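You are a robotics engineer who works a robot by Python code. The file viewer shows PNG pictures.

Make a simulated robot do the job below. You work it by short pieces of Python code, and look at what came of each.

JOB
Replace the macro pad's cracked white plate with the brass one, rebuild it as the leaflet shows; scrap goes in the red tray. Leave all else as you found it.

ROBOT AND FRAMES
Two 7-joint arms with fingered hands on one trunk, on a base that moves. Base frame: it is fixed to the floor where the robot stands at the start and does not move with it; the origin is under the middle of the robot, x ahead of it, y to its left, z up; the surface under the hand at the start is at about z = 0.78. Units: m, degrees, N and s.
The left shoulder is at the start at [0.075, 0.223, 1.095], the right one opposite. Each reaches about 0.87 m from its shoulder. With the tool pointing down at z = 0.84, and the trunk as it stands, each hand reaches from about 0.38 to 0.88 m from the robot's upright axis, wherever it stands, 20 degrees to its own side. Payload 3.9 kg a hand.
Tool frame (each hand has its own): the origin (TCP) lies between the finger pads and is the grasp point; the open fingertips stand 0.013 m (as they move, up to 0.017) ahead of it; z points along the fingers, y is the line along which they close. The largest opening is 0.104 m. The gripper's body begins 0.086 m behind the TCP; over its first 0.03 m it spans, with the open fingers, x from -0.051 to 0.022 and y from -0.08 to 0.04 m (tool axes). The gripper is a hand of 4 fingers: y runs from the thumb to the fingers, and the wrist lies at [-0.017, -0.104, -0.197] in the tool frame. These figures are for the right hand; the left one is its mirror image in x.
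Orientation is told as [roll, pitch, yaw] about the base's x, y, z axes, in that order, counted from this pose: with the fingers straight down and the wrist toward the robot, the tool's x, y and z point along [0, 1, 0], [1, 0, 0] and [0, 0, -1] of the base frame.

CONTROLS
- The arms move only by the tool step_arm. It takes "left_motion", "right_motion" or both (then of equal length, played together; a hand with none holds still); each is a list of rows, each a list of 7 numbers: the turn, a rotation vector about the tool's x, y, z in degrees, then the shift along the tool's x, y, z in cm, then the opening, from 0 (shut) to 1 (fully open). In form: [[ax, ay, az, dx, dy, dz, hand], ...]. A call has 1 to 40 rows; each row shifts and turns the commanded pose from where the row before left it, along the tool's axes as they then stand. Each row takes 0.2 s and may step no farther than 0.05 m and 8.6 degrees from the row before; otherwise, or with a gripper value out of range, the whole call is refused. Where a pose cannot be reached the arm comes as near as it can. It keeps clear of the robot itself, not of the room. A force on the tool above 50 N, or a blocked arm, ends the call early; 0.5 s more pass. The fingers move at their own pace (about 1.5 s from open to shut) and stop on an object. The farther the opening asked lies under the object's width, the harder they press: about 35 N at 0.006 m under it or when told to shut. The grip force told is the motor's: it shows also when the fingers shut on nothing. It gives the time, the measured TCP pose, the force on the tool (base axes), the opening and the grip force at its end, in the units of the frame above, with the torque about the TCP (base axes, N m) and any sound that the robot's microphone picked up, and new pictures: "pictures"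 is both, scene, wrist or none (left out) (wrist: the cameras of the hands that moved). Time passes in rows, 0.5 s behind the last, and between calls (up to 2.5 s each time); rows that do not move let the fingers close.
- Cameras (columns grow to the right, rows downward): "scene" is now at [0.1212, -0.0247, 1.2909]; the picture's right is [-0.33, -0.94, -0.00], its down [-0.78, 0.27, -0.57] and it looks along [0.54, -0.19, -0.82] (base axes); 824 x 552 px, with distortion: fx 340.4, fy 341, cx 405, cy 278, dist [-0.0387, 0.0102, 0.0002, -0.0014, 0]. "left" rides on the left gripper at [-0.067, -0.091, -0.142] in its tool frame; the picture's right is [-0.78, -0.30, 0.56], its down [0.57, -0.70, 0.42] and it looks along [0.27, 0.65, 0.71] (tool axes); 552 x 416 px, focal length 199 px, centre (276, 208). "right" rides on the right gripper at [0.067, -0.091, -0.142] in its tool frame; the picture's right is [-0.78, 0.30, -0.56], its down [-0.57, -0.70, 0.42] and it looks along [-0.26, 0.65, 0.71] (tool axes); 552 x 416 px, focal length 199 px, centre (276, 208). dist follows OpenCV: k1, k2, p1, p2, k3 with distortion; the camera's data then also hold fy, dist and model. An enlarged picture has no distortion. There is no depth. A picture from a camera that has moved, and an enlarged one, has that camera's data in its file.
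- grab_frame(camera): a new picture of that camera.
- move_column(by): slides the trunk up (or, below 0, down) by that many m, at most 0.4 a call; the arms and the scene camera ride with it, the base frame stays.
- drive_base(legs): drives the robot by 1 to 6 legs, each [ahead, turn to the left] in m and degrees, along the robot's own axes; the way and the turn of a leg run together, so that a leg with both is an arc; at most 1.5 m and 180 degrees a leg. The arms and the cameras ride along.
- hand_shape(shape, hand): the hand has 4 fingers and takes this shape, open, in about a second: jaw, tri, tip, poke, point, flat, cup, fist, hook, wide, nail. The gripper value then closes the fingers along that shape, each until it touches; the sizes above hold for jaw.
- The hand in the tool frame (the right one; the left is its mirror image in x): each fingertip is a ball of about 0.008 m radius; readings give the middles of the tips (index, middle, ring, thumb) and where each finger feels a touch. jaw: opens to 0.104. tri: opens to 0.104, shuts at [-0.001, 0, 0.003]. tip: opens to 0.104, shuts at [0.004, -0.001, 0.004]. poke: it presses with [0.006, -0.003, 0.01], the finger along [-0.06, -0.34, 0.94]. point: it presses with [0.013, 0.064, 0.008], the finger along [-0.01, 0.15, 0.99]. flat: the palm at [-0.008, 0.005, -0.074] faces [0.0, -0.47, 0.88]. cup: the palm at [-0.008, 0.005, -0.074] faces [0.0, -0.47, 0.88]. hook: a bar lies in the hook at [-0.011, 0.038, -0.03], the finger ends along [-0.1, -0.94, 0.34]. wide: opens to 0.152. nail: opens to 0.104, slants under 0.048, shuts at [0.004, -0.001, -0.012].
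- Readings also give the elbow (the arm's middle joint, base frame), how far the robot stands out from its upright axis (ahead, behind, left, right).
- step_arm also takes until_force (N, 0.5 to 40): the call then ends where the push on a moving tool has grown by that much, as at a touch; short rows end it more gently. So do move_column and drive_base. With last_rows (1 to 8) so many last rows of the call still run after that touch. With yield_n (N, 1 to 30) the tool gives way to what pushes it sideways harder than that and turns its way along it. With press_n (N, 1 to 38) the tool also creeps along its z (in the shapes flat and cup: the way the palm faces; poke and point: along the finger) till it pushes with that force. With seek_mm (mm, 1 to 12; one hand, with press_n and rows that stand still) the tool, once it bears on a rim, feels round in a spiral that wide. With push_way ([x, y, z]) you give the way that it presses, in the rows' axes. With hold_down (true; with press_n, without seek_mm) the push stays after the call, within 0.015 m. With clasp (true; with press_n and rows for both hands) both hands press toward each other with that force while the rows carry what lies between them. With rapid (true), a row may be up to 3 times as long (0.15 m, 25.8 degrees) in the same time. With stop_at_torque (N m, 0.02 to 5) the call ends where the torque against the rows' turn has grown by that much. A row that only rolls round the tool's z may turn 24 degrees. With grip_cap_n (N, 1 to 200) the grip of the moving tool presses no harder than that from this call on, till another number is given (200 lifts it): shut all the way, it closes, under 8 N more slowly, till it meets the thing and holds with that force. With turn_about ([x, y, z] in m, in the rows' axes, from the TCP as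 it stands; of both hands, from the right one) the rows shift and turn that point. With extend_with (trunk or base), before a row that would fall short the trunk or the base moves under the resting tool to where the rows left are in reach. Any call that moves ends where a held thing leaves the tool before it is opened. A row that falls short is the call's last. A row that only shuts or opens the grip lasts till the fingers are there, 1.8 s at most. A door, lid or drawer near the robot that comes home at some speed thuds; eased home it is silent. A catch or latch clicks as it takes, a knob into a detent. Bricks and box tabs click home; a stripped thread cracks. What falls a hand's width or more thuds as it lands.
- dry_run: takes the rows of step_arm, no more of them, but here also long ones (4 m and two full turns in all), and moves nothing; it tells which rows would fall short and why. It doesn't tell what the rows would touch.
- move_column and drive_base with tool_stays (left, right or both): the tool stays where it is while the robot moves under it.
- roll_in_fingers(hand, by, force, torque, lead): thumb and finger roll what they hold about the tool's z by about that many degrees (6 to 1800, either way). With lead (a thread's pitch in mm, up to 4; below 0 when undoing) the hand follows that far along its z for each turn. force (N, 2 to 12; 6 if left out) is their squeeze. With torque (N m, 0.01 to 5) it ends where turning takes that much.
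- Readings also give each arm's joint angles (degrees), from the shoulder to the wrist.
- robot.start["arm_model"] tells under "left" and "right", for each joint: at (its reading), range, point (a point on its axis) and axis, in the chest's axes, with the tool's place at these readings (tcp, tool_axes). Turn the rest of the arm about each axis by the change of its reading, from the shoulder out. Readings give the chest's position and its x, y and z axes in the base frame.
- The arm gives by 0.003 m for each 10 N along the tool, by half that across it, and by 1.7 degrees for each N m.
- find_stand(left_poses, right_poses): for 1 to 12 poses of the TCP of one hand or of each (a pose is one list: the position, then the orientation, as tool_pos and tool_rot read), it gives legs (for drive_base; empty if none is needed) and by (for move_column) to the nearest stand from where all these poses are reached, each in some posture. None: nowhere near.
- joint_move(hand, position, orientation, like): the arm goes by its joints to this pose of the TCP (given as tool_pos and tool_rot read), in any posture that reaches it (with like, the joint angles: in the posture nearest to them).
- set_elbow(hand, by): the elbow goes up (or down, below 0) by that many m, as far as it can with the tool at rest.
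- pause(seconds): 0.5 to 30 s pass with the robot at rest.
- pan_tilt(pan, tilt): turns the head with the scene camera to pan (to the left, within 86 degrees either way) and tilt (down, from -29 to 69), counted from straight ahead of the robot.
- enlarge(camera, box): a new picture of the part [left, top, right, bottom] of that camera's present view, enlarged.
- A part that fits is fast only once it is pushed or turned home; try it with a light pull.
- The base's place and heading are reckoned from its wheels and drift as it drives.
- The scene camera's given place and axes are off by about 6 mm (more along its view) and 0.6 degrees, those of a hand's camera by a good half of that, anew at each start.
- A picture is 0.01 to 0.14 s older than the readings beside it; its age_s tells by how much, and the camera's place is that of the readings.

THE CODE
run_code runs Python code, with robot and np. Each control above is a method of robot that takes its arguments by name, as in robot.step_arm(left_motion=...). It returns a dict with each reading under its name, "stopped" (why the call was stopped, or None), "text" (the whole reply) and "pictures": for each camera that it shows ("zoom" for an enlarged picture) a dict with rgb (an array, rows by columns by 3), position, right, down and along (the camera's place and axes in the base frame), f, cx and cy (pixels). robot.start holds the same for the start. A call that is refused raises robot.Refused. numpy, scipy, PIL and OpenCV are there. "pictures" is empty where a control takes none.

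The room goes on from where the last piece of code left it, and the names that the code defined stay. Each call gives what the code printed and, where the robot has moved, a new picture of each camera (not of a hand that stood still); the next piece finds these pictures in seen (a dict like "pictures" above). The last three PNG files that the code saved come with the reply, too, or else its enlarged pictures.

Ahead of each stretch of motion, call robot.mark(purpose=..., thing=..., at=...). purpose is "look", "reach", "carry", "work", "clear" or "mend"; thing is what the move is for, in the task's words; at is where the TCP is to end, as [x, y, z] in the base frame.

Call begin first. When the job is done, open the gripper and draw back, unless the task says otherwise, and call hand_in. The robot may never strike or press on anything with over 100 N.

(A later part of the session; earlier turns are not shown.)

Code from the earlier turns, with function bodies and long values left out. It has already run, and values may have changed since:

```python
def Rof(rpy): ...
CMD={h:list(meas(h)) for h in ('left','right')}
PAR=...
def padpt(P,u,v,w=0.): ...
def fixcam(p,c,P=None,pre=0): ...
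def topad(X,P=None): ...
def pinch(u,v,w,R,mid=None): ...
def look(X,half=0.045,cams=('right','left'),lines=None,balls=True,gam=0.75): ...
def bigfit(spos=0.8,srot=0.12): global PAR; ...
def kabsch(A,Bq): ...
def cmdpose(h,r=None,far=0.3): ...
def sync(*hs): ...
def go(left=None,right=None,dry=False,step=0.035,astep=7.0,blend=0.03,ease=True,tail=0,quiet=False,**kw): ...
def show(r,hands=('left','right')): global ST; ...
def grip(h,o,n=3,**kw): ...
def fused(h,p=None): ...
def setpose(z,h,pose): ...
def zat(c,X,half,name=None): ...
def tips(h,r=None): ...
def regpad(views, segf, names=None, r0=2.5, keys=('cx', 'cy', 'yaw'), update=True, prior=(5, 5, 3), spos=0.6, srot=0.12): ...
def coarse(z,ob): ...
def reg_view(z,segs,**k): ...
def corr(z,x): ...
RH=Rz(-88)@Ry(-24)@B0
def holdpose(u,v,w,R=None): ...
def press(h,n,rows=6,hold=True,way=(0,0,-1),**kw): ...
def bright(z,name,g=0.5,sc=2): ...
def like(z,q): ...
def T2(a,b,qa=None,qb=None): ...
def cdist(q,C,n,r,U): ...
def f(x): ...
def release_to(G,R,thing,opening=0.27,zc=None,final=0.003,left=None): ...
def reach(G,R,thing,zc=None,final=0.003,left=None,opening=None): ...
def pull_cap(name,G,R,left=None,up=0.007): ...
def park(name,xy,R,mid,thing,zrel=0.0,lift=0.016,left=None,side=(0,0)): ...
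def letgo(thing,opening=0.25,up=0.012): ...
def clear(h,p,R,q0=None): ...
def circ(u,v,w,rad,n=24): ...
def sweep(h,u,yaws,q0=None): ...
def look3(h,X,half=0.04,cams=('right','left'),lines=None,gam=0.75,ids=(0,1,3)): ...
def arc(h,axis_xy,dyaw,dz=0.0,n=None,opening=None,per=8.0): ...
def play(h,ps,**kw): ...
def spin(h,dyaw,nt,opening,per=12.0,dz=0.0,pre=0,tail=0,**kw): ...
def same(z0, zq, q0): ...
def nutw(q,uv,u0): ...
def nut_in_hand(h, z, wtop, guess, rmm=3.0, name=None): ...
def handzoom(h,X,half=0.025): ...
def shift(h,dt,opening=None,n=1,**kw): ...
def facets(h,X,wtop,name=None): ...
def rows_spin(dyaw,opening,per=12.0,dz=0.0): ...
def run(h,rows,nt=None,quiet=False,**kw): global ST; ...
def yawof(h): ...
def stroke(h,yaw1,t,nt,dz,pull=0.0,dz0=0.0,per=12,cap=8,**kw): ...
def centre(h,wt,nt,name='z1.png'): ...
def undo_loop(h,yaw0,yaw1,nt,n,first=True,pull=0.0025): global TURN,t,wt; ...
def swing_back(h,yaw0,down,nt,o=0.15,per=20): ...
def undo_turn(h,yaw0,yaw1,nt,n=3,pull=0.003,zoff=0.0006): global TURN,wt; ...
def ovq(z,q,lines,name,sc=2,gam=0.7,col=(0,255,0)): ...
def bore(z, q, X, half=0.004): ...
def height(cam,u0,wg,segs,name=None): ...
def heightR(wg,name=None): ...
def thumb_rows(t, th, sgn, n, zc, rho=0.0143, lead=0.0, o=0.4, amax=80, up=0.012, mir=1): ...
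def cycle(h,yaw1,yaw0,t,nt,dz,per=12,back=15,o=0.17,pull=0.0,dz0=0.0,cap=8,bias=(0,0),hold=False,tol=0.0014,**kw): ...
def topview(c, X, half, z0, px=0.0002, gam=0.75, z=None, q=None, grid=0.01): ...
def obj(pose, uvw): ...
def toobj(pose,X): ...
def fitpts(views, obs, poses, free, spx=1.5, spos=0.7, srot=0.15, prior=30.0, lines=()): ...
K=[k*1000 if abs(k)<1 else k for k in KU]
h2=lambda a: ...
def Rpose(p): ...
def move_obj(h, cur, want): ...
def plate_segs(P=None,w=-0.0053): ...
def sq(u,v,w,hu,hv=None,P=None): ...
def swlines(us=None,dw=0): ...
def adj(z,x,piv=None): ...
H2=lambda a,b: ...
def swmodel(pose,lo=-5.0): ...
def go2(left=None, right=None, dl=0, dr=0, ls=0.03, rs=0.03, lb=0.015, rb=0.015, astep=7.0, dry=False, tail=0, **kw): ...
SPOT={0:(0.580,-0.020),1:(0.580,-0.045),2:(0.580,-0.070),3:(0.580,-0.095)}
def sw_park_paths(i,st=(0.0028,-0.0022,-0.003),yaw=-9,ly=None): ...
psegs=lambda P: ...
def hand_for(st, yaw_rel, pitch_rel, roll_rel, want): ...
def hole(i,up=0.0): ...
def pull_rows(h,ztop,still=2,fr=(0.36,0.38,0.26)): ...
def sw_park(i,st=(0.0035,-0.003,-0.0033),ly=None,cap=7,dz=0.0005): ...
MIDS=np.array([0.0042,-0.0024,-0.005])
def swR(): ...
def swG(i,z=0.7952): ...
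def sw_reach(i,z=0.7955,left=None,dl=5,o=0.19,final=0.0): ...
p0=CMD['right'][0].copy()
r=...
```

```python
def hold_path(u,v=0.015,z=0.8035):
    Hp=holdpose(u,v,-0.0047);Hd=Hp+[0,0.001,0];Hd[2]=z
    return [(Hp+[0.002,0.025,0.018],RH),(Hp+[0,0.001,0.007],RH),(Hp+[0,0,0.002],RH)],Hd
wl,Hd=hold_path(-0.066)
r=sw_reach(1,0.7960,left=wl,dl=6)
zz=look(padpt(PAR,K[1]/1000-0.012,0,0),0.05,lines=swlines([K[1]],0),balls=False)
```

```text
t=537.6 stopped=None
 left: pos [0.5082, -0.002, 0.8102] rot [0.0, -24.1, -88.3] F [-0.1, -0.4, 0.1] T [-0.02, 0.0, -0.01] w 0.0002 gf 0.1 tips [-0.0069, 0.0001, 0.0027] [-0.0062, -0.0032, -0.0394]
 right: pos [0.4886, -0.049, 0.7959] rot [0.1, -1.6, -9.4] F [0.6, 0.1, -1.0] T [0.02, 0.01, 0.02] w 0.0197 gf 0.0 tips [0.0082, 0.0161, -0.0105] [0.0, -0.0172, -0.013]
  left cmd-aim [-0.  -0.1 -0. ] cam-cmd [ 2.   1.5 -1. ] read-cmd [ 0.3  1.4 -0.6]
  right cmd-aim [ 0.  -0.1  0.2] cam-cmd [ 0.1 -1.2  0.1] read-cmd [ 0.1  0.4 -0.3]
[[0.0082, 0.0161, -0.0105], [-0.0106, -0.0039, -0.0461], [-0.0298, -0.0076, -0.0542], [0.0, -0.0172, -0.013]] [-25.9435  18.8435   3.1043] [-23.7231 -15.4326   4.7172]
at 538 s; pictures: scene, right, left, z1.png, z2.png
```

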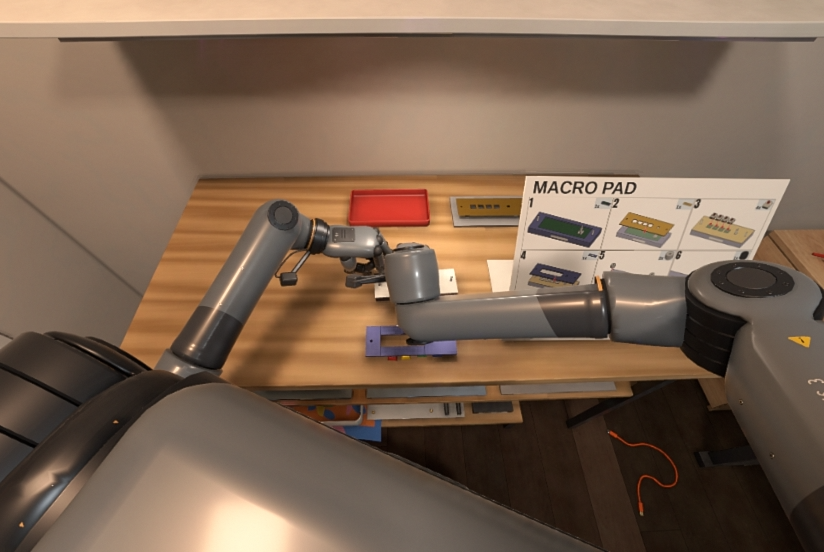

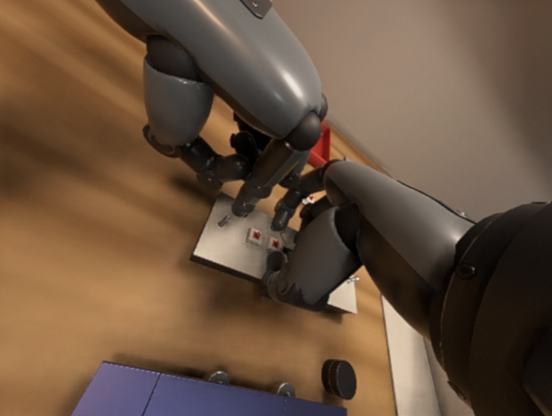

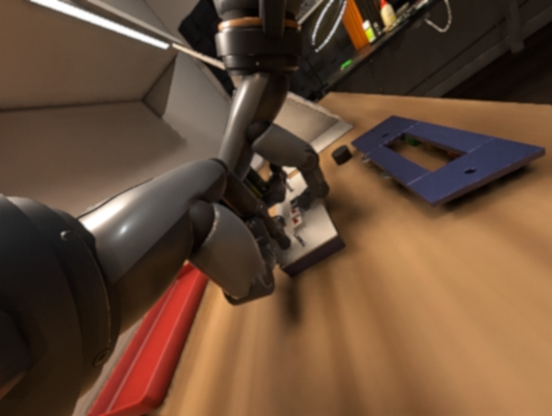

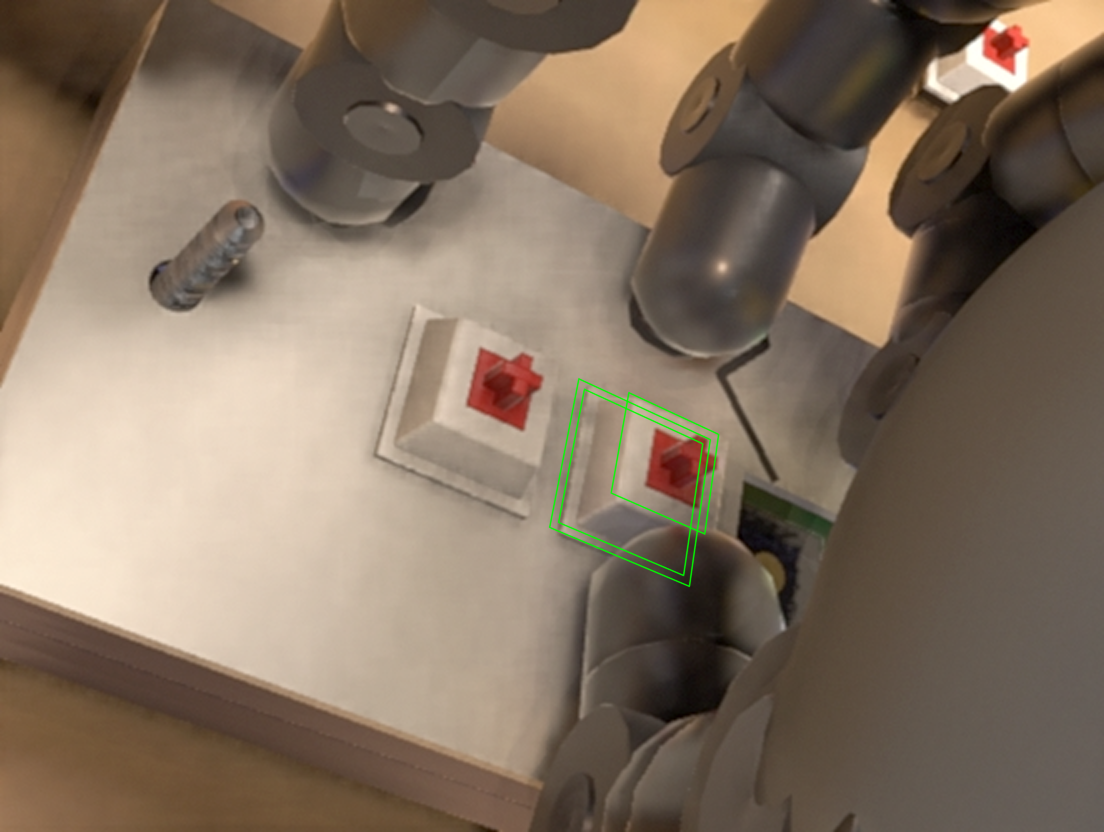

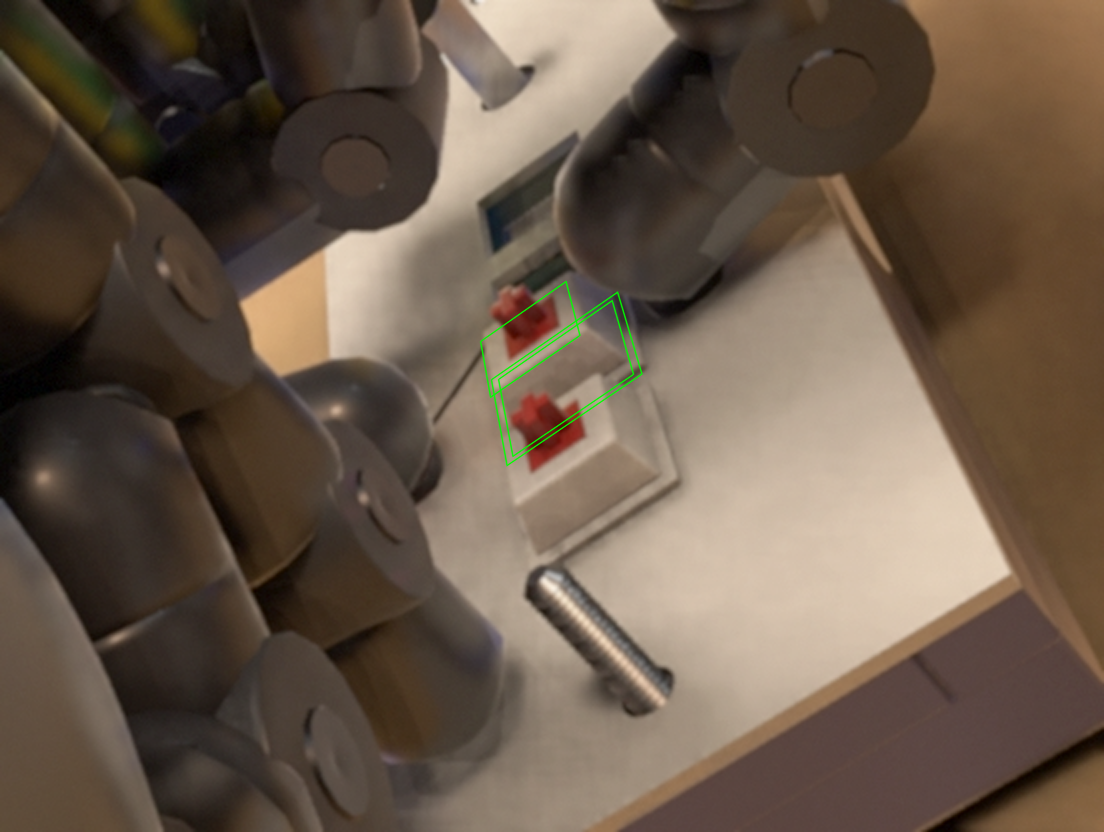

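```python
def sw_grip(i,Hd,d=(0,0),z=0.7927):
    p0=CMD['right'][0].copy();G=np.array([p0[0]+d[0],p0[1]+d[1],z])
    robot.mark(purpose='work',thing=f'switch {i+1}',at=[G[0],G[1],0.8035])
    r=go(left=[(Hd,RH)],right=[(np.array([G[0],G[1],p0[2]-0.0005]),None),(G,None)],step=0.004,blend=0.0003)
    r=grip('right',0.0,3,grip_cap_n=6,press_n=4.5);sync('right')
    print(r['right_fingertips'],CMD['right'][0],r['left_wrist_force'])
    return r
r=sw_grip(1,Hd,(-0.0009,-0.0003))
zz=look(padpt(PAR,K[1]/1000,0,0),0.025,lines=[],balls=False)
```

```text
t=538.9 stopped=None
 left: pos [0.5084, -0.0019, 0.8084] rot [0.2, -24.4, -88.3] F [1.2, 0.4, 10.7] T [-0.09, 0.08, 0.01] w 0.0002 gf 0.0 tips [-0.007, 0.0013, 0.0028] [-0.0062, -0.0032, -0.0394]
 right: pos [0.4869, -0.0495, 0.795] rot [0.1, -1.5, -9.5] F [0.8, 0.0, 5.9] T [0.06, 0.02, 0.0] w 0.0194 gf 0.0 tips [0.0091, 0.0156, -0.012] [0.0002, -0.0174, -0.0142]
 extra {'left_touch': [[-0.0113, 0.0024, 0.0115], None, None, None], 'right_touch': [[0.011, 0.0129, -0.0041], None, None, [0.0039, -0.0159, -0.0055]]}
  left cmd-aim [-0.1 -0.  -0. ] cam-cmd [ 1.3 -1.1  5.4] read-cmd [0.6 0.5 4.9] rot cam-cmd [-0.28 -0.16 -0.14]
  right cmd-aim [ 0.3 -0.3 -0.1] cam-cmd [-0.2 -0.7  3. ] read-cmd [-1.   0.4  2.4] rot cam-cmd [ 0.15 -0.23 -0.18]
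t=540.0 stopped=None
 right: pos [0.4884, -0.0491, 0.7946] rot [0.1, -1.5, -9.5] F [-0.8, 0.4, 3.9] T [-0.02, 0.0, 0.02] w 0.0103 gf 5.7 tips [0.0078, 0.0098, -0.0119] [-0.0004, -0.0163, -0.0147]
 extra {'left_mean force': [0.68, 0.32, 8.66], 'left_touch': [[-0.0101, 0.0023, 0.0114], None, None, None], 'right_mean force': [-0.31, 0.33, 4.97], 'right_touch': [[0.0042, 0.0065, -0.0055], None, None, [0.0028, -0.0094, -0.0051]]}
[[0.0078, 0.0098, -0.0119], [-0.0113, -0.0024, -0.0484], [-0.0294, -0.0071, -0.056], [-0.0004, -0.0163, -0.0147]] [ 0.4879 -0.0494  0.7927] [1.1, 0.0, 9.3]
at 540 s; pictures: scene, right, z1.png, z2.png
```

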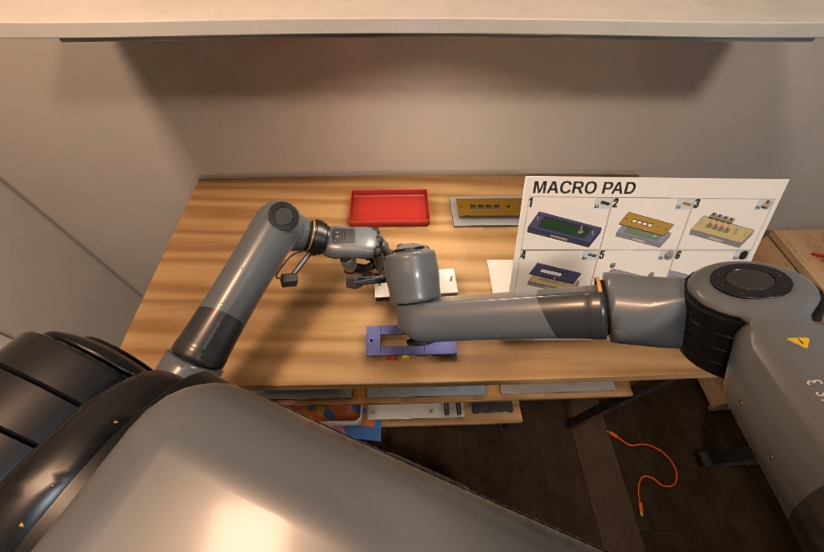

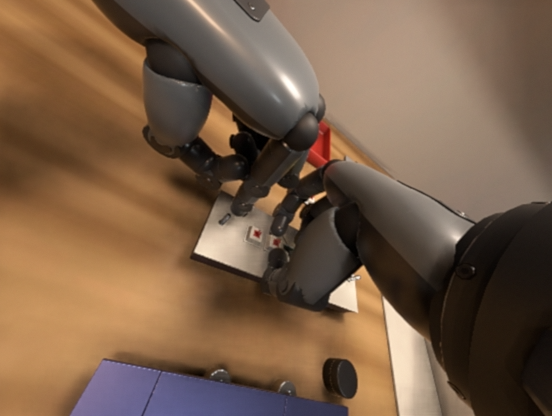

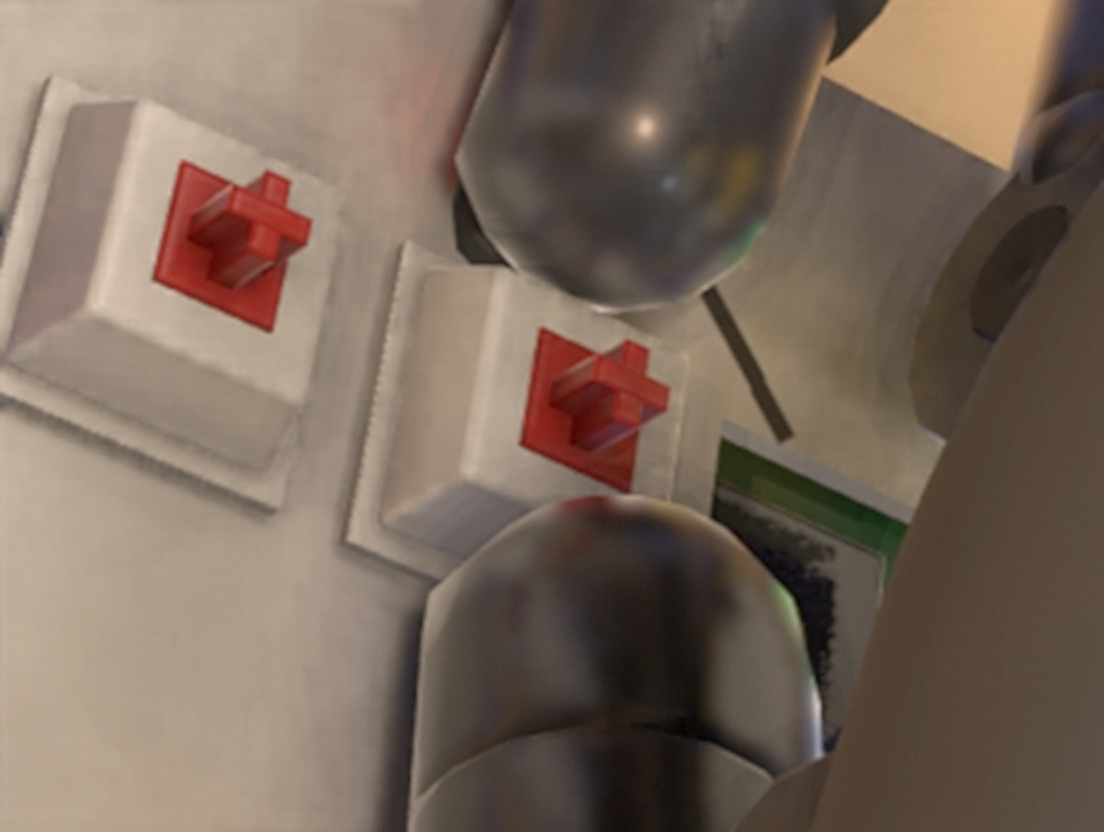

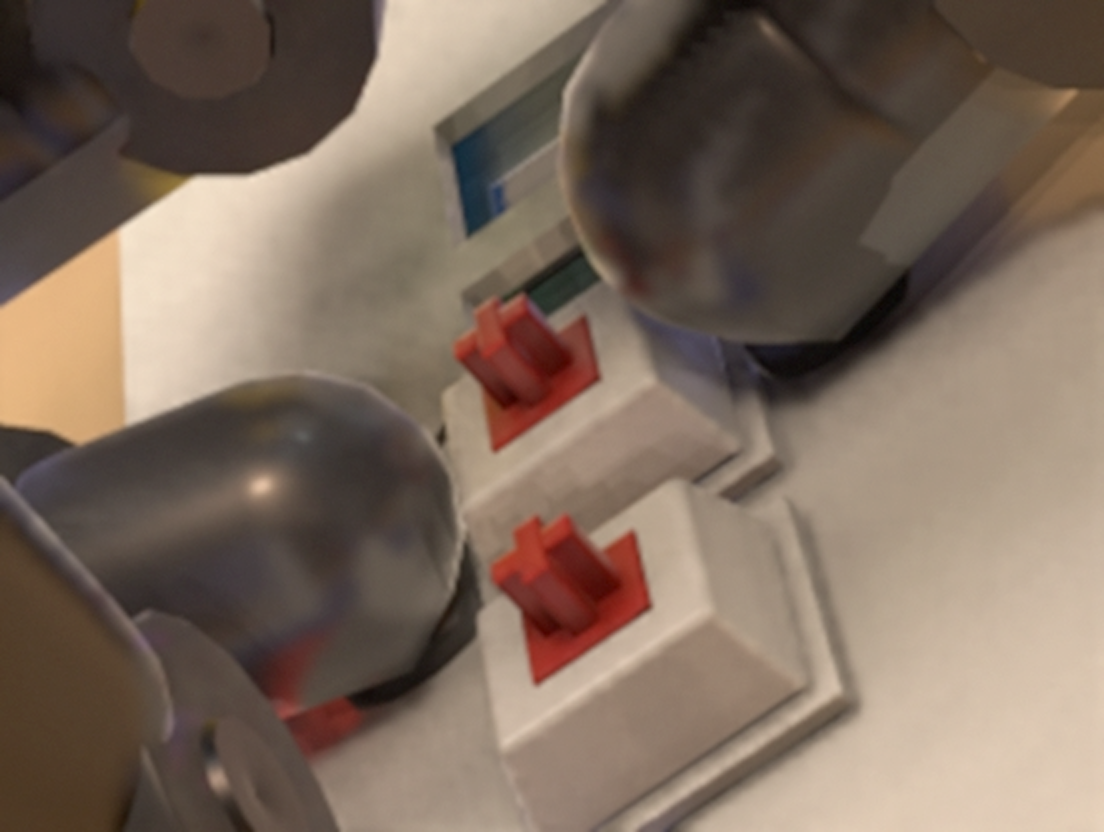

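```python
r=run('right',pull_rows('right',0.8035),grip_cap_n=19)
print(r['right_fingertips'],CMD['right'][0],r['left_wrist_force'])
zz=look(padpt(PAR,K[1]/1000,0,0.003),0.03,lines=[],balls=False)
```

```text
t=541.5 stopped=None
 right: pos [0.4874, -0.051, 0.8053] rot [0.0, -1.5, -9.5] F [0.8, 0.2, 0.7] T [0.0, 0.03, 0.0] w 0.0067 gf 18.9 tips [0.008, 0.0102, -0.0114] [0.0001, -0.0145, -0.0137]
 extra {'left_touch': [[-0.0101, 0.0019, 0.011], None, None, None], 'right_touch': [[0.0029, 0.0059, -0.0045], None, None, [0.0019, -0.0102, -0.0046]], 'heard': 'pop'}
[[0.008, 0.0102, -0.0114], [-0.0115, -0.0016, -0.0572], [-0.0303, -0.0048, -0.0641], [0.0001, -0.0145, -0.0137]] [ 0.4876 -0.0492  0.8034] [-0.6, 0.3, 9.0]
at 541 s; pictures: scene, right, z1.png, z2.png
```

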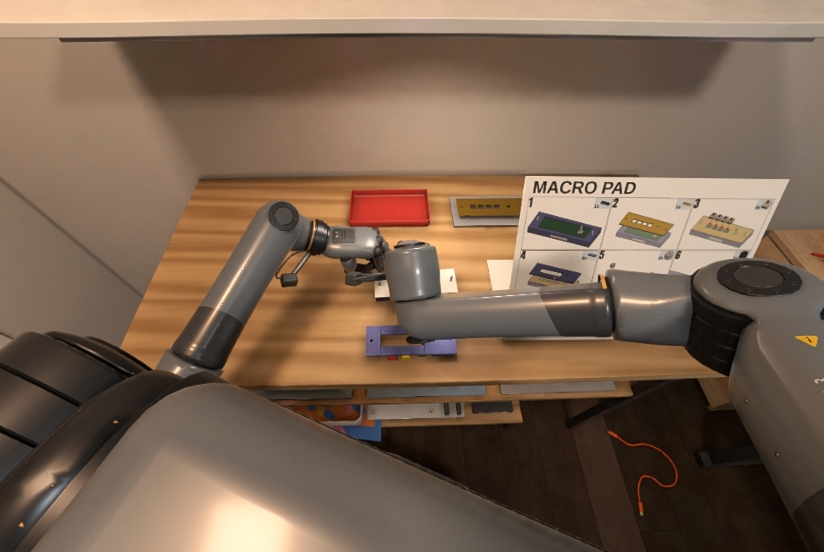

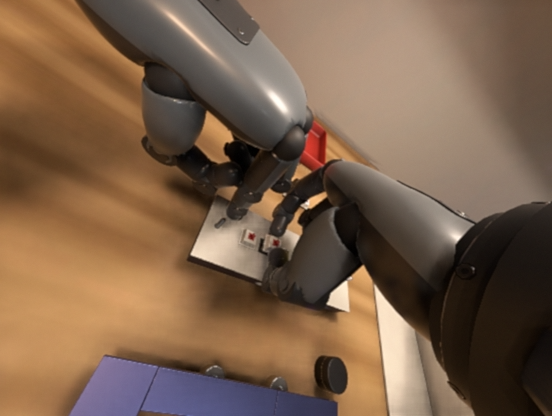

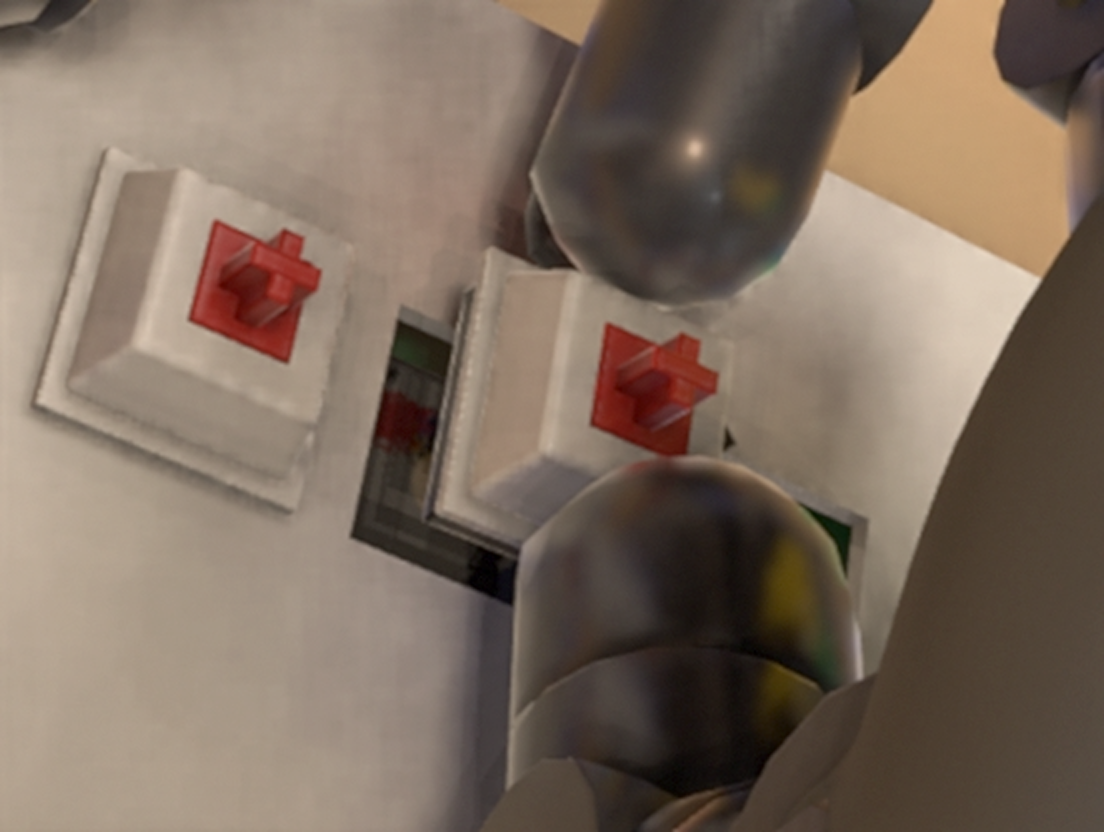

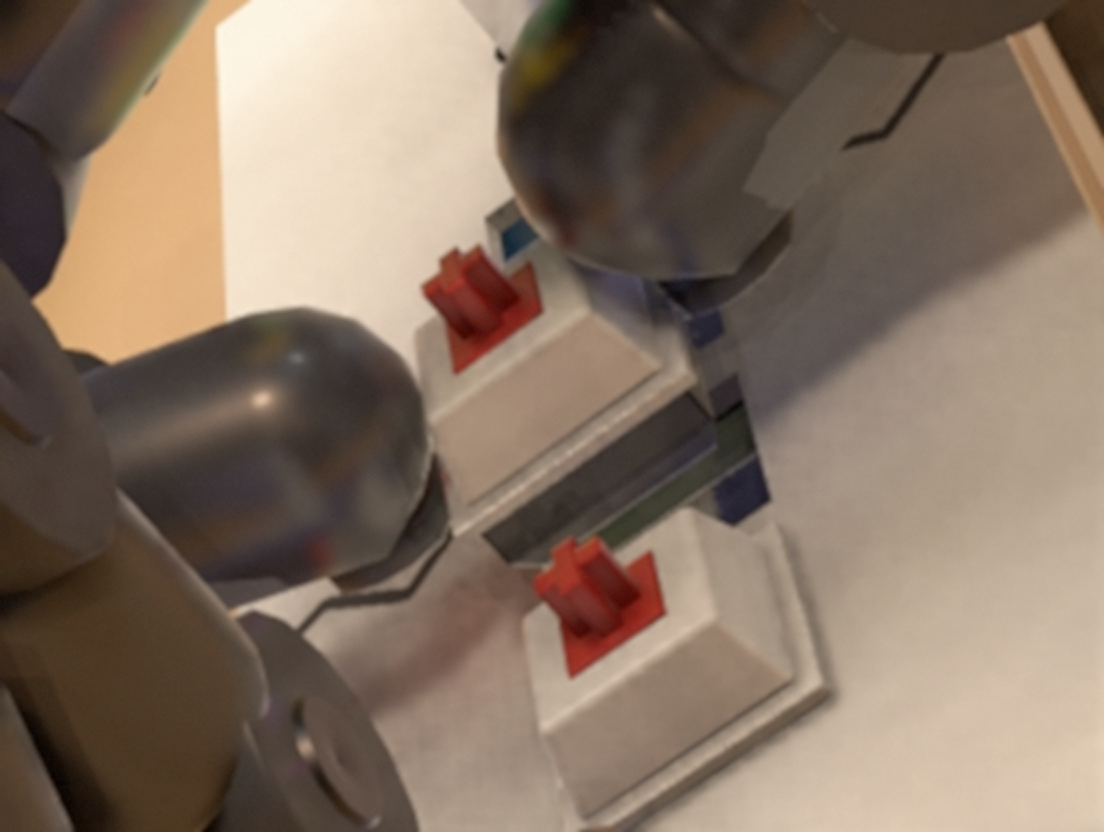

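```python
r=sw_park(1,st=(0.0035,-0.0022,-0.0039),ly=0.080,cap=6.5)
if not r['stopped'] and abs(r['right_wrist_force'][2])<2.5:
    r=letgo('switch 2',0.18)
    z=zat('right',np.array([*SPOT[1],0.787]),0.04);ovq(z,fixcam(z,'right'),swmodel([*SPOT[1],0.785,1,0,0])[:5],'z2.png')
    zs=zat('scene',padpt(PAR,0,0,-0.005),0.105);zr=zat('right',padpt(PAR,0,0,-0.005),0.11);zl=zat('left',padpt(PAR,0,0,-0.005),0.075)
    P,qs=regpad([(zr,[0,2,3]),(zs,[1,2,3]),(zl,None)],psegs,None,update=False,r0=3)
```

```text
t=543.7 stopped=None
 left: pos [0.5127, 0.0811, 0.8278] rot [0.0, -24.0, -88.2] F [0.3, 0.5, 0.8] T [-0.02, 0.0, -0.01] w 0.0002 gf 0.1 tips [-0.0077, -0.0004, 0.0026] [-0.0068, -0.0036, -0.0401]
 right: pos [0.5831, -0.0502, 0.7857] rot [0.0, -1.5, -9.4] F [-0.1, 0.0, -0.3] T [-0.05, -0.02, 0.02] w 0.0083 gf 6.7 tips [0.0084, 0.0098, -0.0121] [-0.0004, -0.0162, -0.0126]
 extra {'right_touch': [[0.0033, 0.0048, -0.0059], None, None, [0.0011, -0.0105, -0.0044]]}
  left cmd-aim [ 0.6  0.  -0.1] cam-cmd [ 0.4  0.2 -1.9] read-cmd [ 0.1  1.1 -0.1]
  right cmd-aim [ 0.1 -0.3  0.3] cam-cmd [0.5 0.6 1.2] read-cmd [ 1.3 -1.1  1.3]
t=544.2 stopped=None
 right: pos [0.5825, -0.0476, 0.7822] rot [0.0, -1.5, -9.4] F [0.1, -0.2, 0.4] T [-0.01, 0.0, -0.02] w 0.0083 gf 6.1 tips [0.0084, 0.0098, -0.0121] [-0.0004, -0.0162, -0.0126]
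 extra {'right_touch': [[0.003, 0.0055, -0.0048], None, None, [0.001, -0.01, -0.0048]]}
  right cmd-aim [-0.1  0.1 -0.1] cam-cmd [0.  0.2 1.2] read-cmd [0.9 1.1 0.6] rot cam-cmd [ 0.1  -0.06 -0.19]
[[0.0084, 0.0098, -0.0121], [-0.0115, -0.0016, -0.0572], [-0.0298, -0.0035, -0.0643], [-0.0004, -0.0162, -0.0126]]
t=545.5 stopped=None
 right: pos [0.5826, -0.0478, 0.7824] rot [0.0, -1.5, -9.4] F [0.2, 0.3, 0.5] T [0.01, -0.03, -0.03] w 0.0186 gf 0.2 tips [0.0091, 0.0165, -0.0104] [0.0001, -0.0182, -0.0128]
 extra {'left_mean force': [0.12, -0.18, -0.27], 'right_mean force': [-0.05, 0.27, 0.27]}
  right [-0.56  0.06 -0.31  0.01  0.    0.01] 0(133):-0.02 2(31):-0.00 3(24):0.01
  scene [ 0.65  0.46  1.06 -0.03  0.01  0.03] 1(97):0.03 2(48):0.11 3(8):-0.31
  left [-0.08 -0.54 -0.52 -0.03  0.05 -0.03] 0(127):-0.41 1(138):0.23 2(40):-0.01 3(40):-0.03
 fit {'cx': np.float64(486.52), 'cy': np.float64(-69.39), 'yaw': np.float64(0.91)} change [-0.48  0.71  0.16]
at 546 s; pictures: scene, right, left, z1.png, z2.png
```

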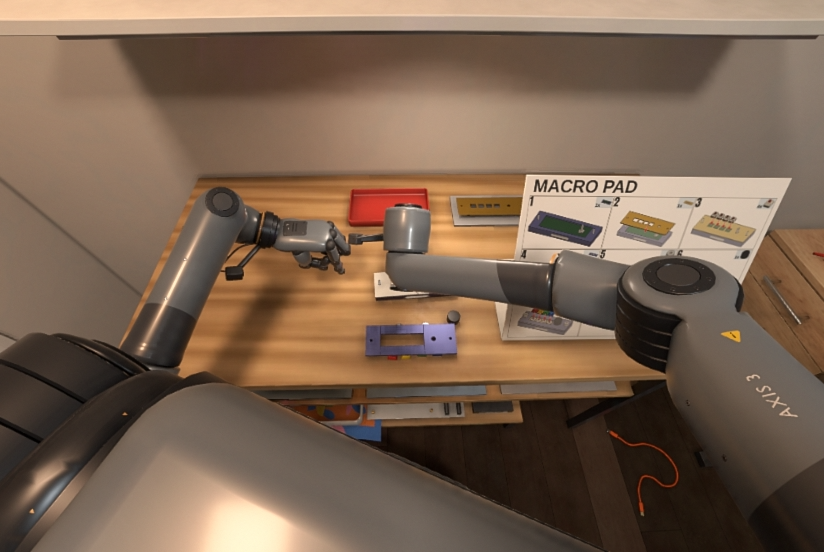

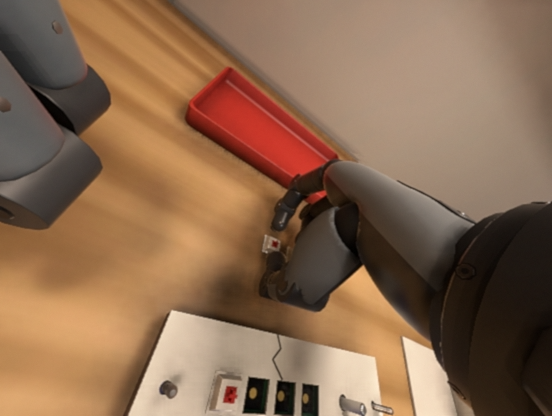

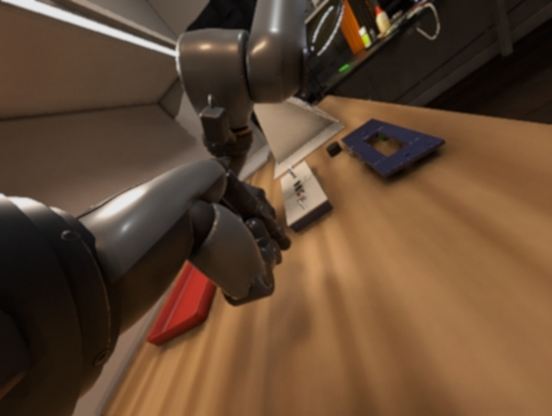

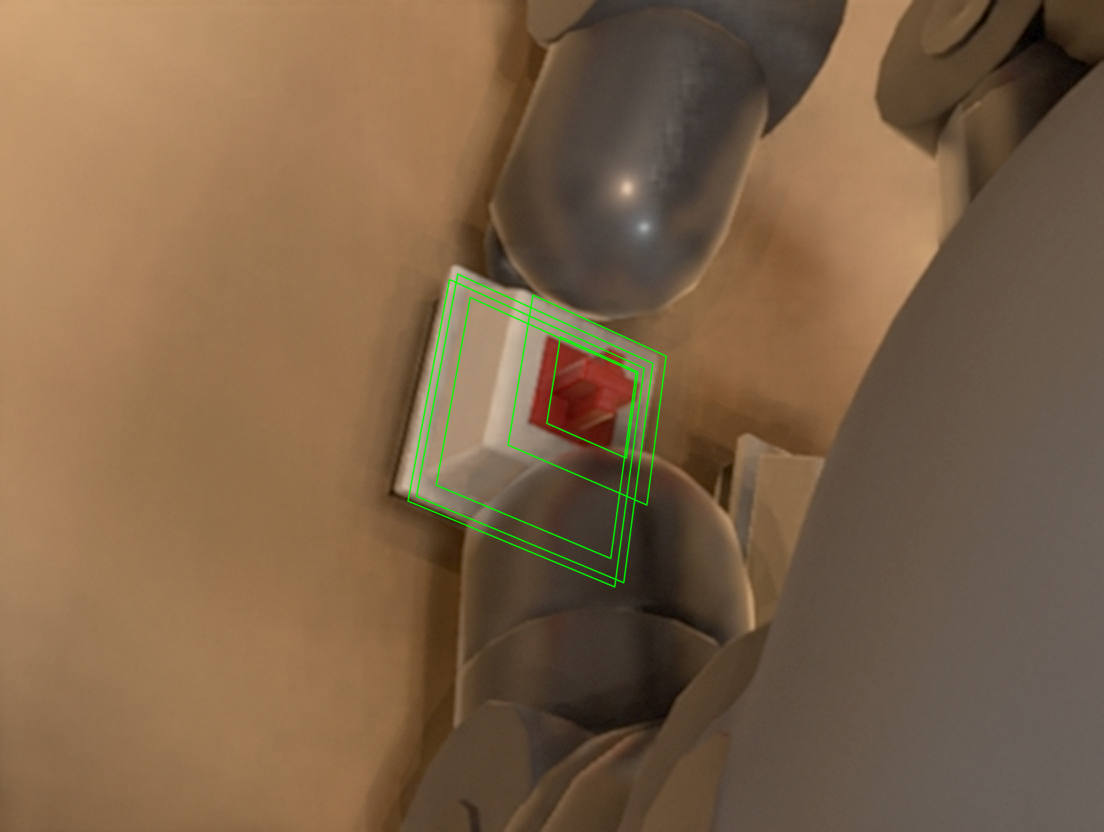

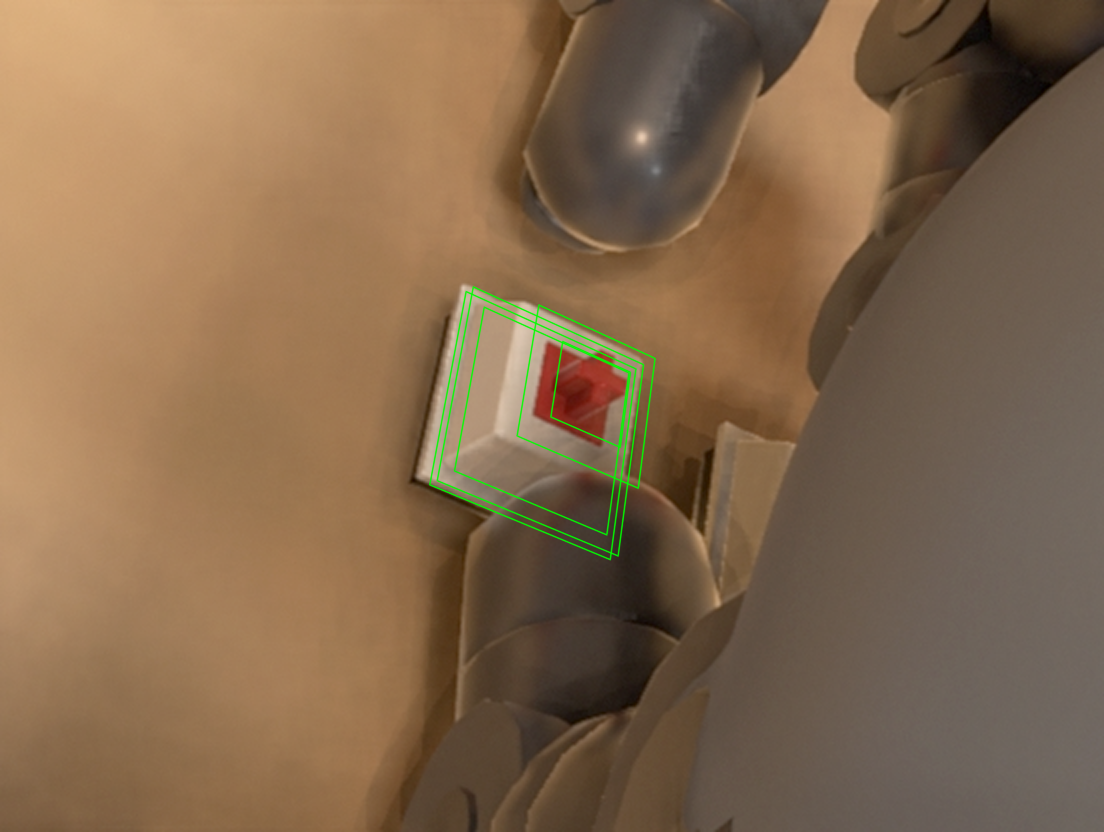

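```python
PAR.update(cx=0.4866,cy=-0.0699,yaw=0.9)
wl,Hd=hold_path(-0.0825,0.0155,z=0.8040)
r=sw_reach(0,0.7960,left=wl,dl=6,o=0.21)
zz=look(padpt(PAR,K[0]/1000-0.014,0,0),0.05,lines=swlines([K[0]],0),balls=False)
```

```text
t=548.2 stopped=None
 left: pos [0.5086, 0.012, 0.8109] rot [0.0, -24.0, -88.2] F [-0.3, 0.9, 0.0] T [-0.02, 0.02, 0.03] w 0.0002 gf 0.1 tips [-0.0077, -0.0004, 0.0026] [-0.0068, -0.0036, -0.0401]
 right: pos [0.4874, -0.0324, 0.7968] rot [0.1, -1.5, -8.9] F [0.6, -0.1, -1.3] T [0.0, 0.01, -0.02] w 0.0209 gf 0.0 tips [0.009, 0.0175, -0.0108] [0.0002, -0.0199, -0.0135]
  left cmd-aim [-0.1 -0.1  0.1] cam-cmd [-0.3 -1.2 -0.7] read-cmd [ 1.2 -1.2 -0. ]
  right cmd-aim [-0.3 -0.2 -0. ] cam-cmd [ 0.1 -0.7 -0. ] read-cmd [-0.  -2.3  0.8]
[[0.009, 0.0175, -0.0108], [-0.0107, -0.004, -0.0465], [-0.0299, -0.0062, -0.0537], [0.0002, -0.0199, -0.0135]] [-44.5843  19.9334   3.6719] [-42.3118 -18.4773   5.3877]
at 548 s; pictures: scene, right, left, z1.png, z2.png
```

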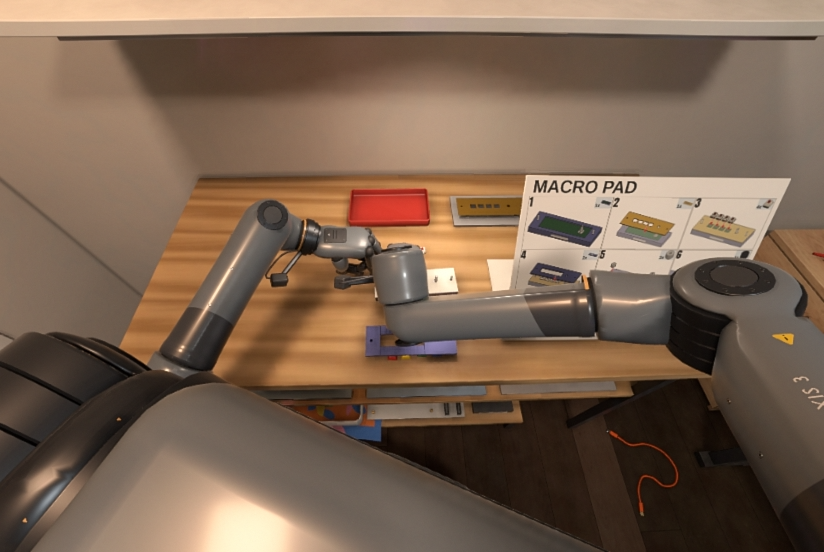

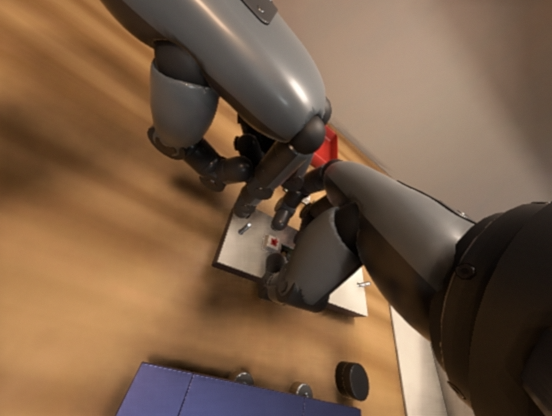

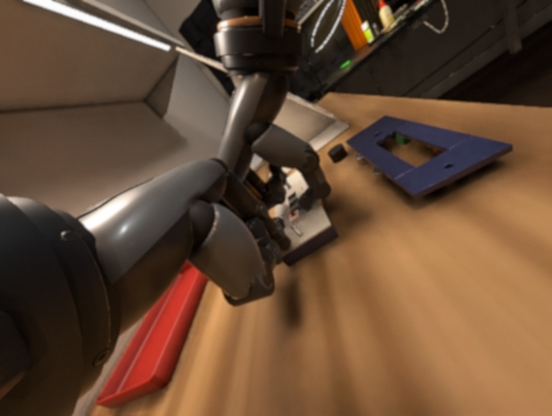

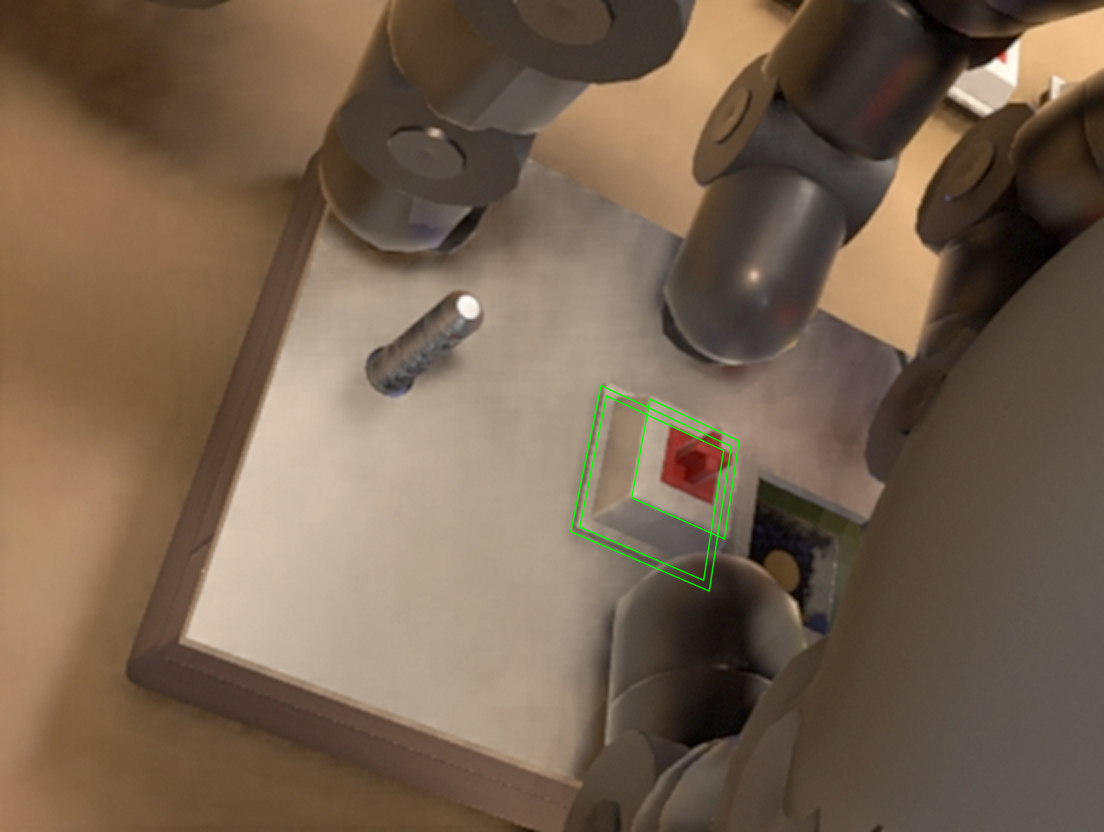

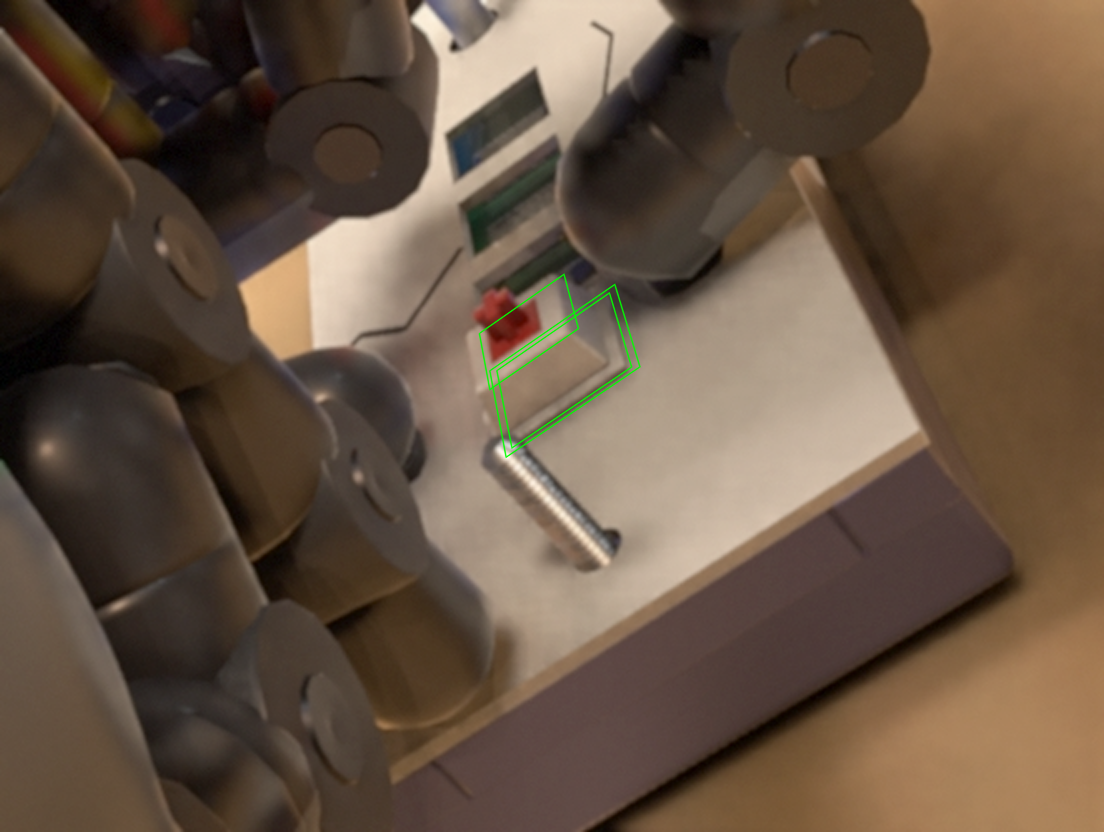

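```python
r=sw_grip(0,Hd+[0,-0.001,0],(0.0,0.0005))
ft=np.array(r['right_fingertips']);dy=ft[0,1]-ft[3,1];tc=r.get('right_touch');print('dy',dy)
if 0.0252<dy<0.0272 and tc and tc[0] and tc[3] and r['left_wrist_force'][2]>6.5:
    r=run('right',pull_rows('right',0.8035),grip_cap_n=19)
    print(r['right_fingertips'],CMD['right'][0],r['left_wrist_force'])
zz=look(padpt(PAR,K[0]/1000,0,0.003),0.03,lines=[],balls=False)
```

```text
t=549.4 stopped=None
 left: pos [0.5077, 0.0137, 0.8081] rot [0.2, -24.2, -88.2] F [1.0, 0.5, 7.7] T [-0.02, 0.08, -0.02] w 0.0002 gf 0.0 tips [-0.0077, -0.0004, 0.0026] [-0.0068, -0.0036, -0.0401]
 right: pos [0.4864, -0.0291, 0.795] rot [0.2, -1.7, -8.9] F [-1.3, -0.7, 5.1] T [0.06, 0.06, 0.01] w 0.022 gf 0.1 tips [0.009, 0.0177, -0.0113] [-0.0005, -0.0188, -0.0134]
 extra {'left_touch': [[-0.0088, 0.0009, 0.0098], None, None, None], 'right_touch': [[0.0121, 0.0126, -0.0042], None, None, [0.0043, -0.0166, -0.0047]]}
  left cmd-aim [-0.1 -0.1  0.1] cam-cmd [1.2 0.5 3.2] read-cmd [0.2 0.4 4. ] rot cam-cmd [-0.08 -0.26 -0.13]
  right cmd-aim [0.3 0.1 0.5] cam-cmd [-1.3 -0.8  2.3] read-cmd [-1.3  0.5  1.8] rot cam-cmd [ 0.23 -0.02  0.27]
t=550.5 stopped=None
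 right: pos [0.4863, -0.0299, 0.7946] rot [0.2, -1.7, -8.9] F [0.0, 0.4, 4.0] T [0.02, 0.0, 0.02] w 0.0099 gf 6.3 tips [0.0083, 0.0108, -0.0122] [-0.0008, -0.0158, -0.0142]
 extra {'left_mean force': [0.51, 0.38, 7.83], 'left_touch': [[-0.0093, 0.0013, 0.0105], None, None, None], 'right_mean force': [-0.09, -0.14, 4.05], 'right_touch': [[0.0045, 0.0067, -0.0051], None, None, [0.002, -0.0098, -0.0057]]}
[[0.0083, 0.0108, -0.0122], [-0.0111, -0.0032, -0.0466], [-0.03, -0.0067, -0.0552], [-0.0008, -0.0158, -0.0142]] [ 0.4871 -0.0295  0.7933] [-0.7, 0.2, 7.6]
dy 0.026600000000000002
t=552.0 stopped=None
 right: pos [0.4872, -0.0301, 0.8038] rot [0.1, -1.7, -8.9] F [0.3, 1.1, -0.2] T [0.03, 0.0, -0.01] w 0.0065 gf 19.1 tips [0.008, 0.0108, -0.0113] [0.0001, -0.0151, -0.0131]
 extra {'left_touch': [[-0.0083, 0.0013, 0.0097], None, None, None], 'right_touch': [[0.0033, 0.0055, -0.0043], None, None, [0.0023, -0.0098, -0.004]], 'heard': 'pop'}
[[0.008, 0.0108, -0.0113], [-0.0109, -0.0025, -0.056], [-0.0301, -0.0049, -0.0645], [0.0001, -0.0151, -0.0131]] [ 0.4876 -0.0297  0.8037] [0.2, 1.5, 7.8]
at 552 s; pictures: scene, right, z1.png, z2.png
```

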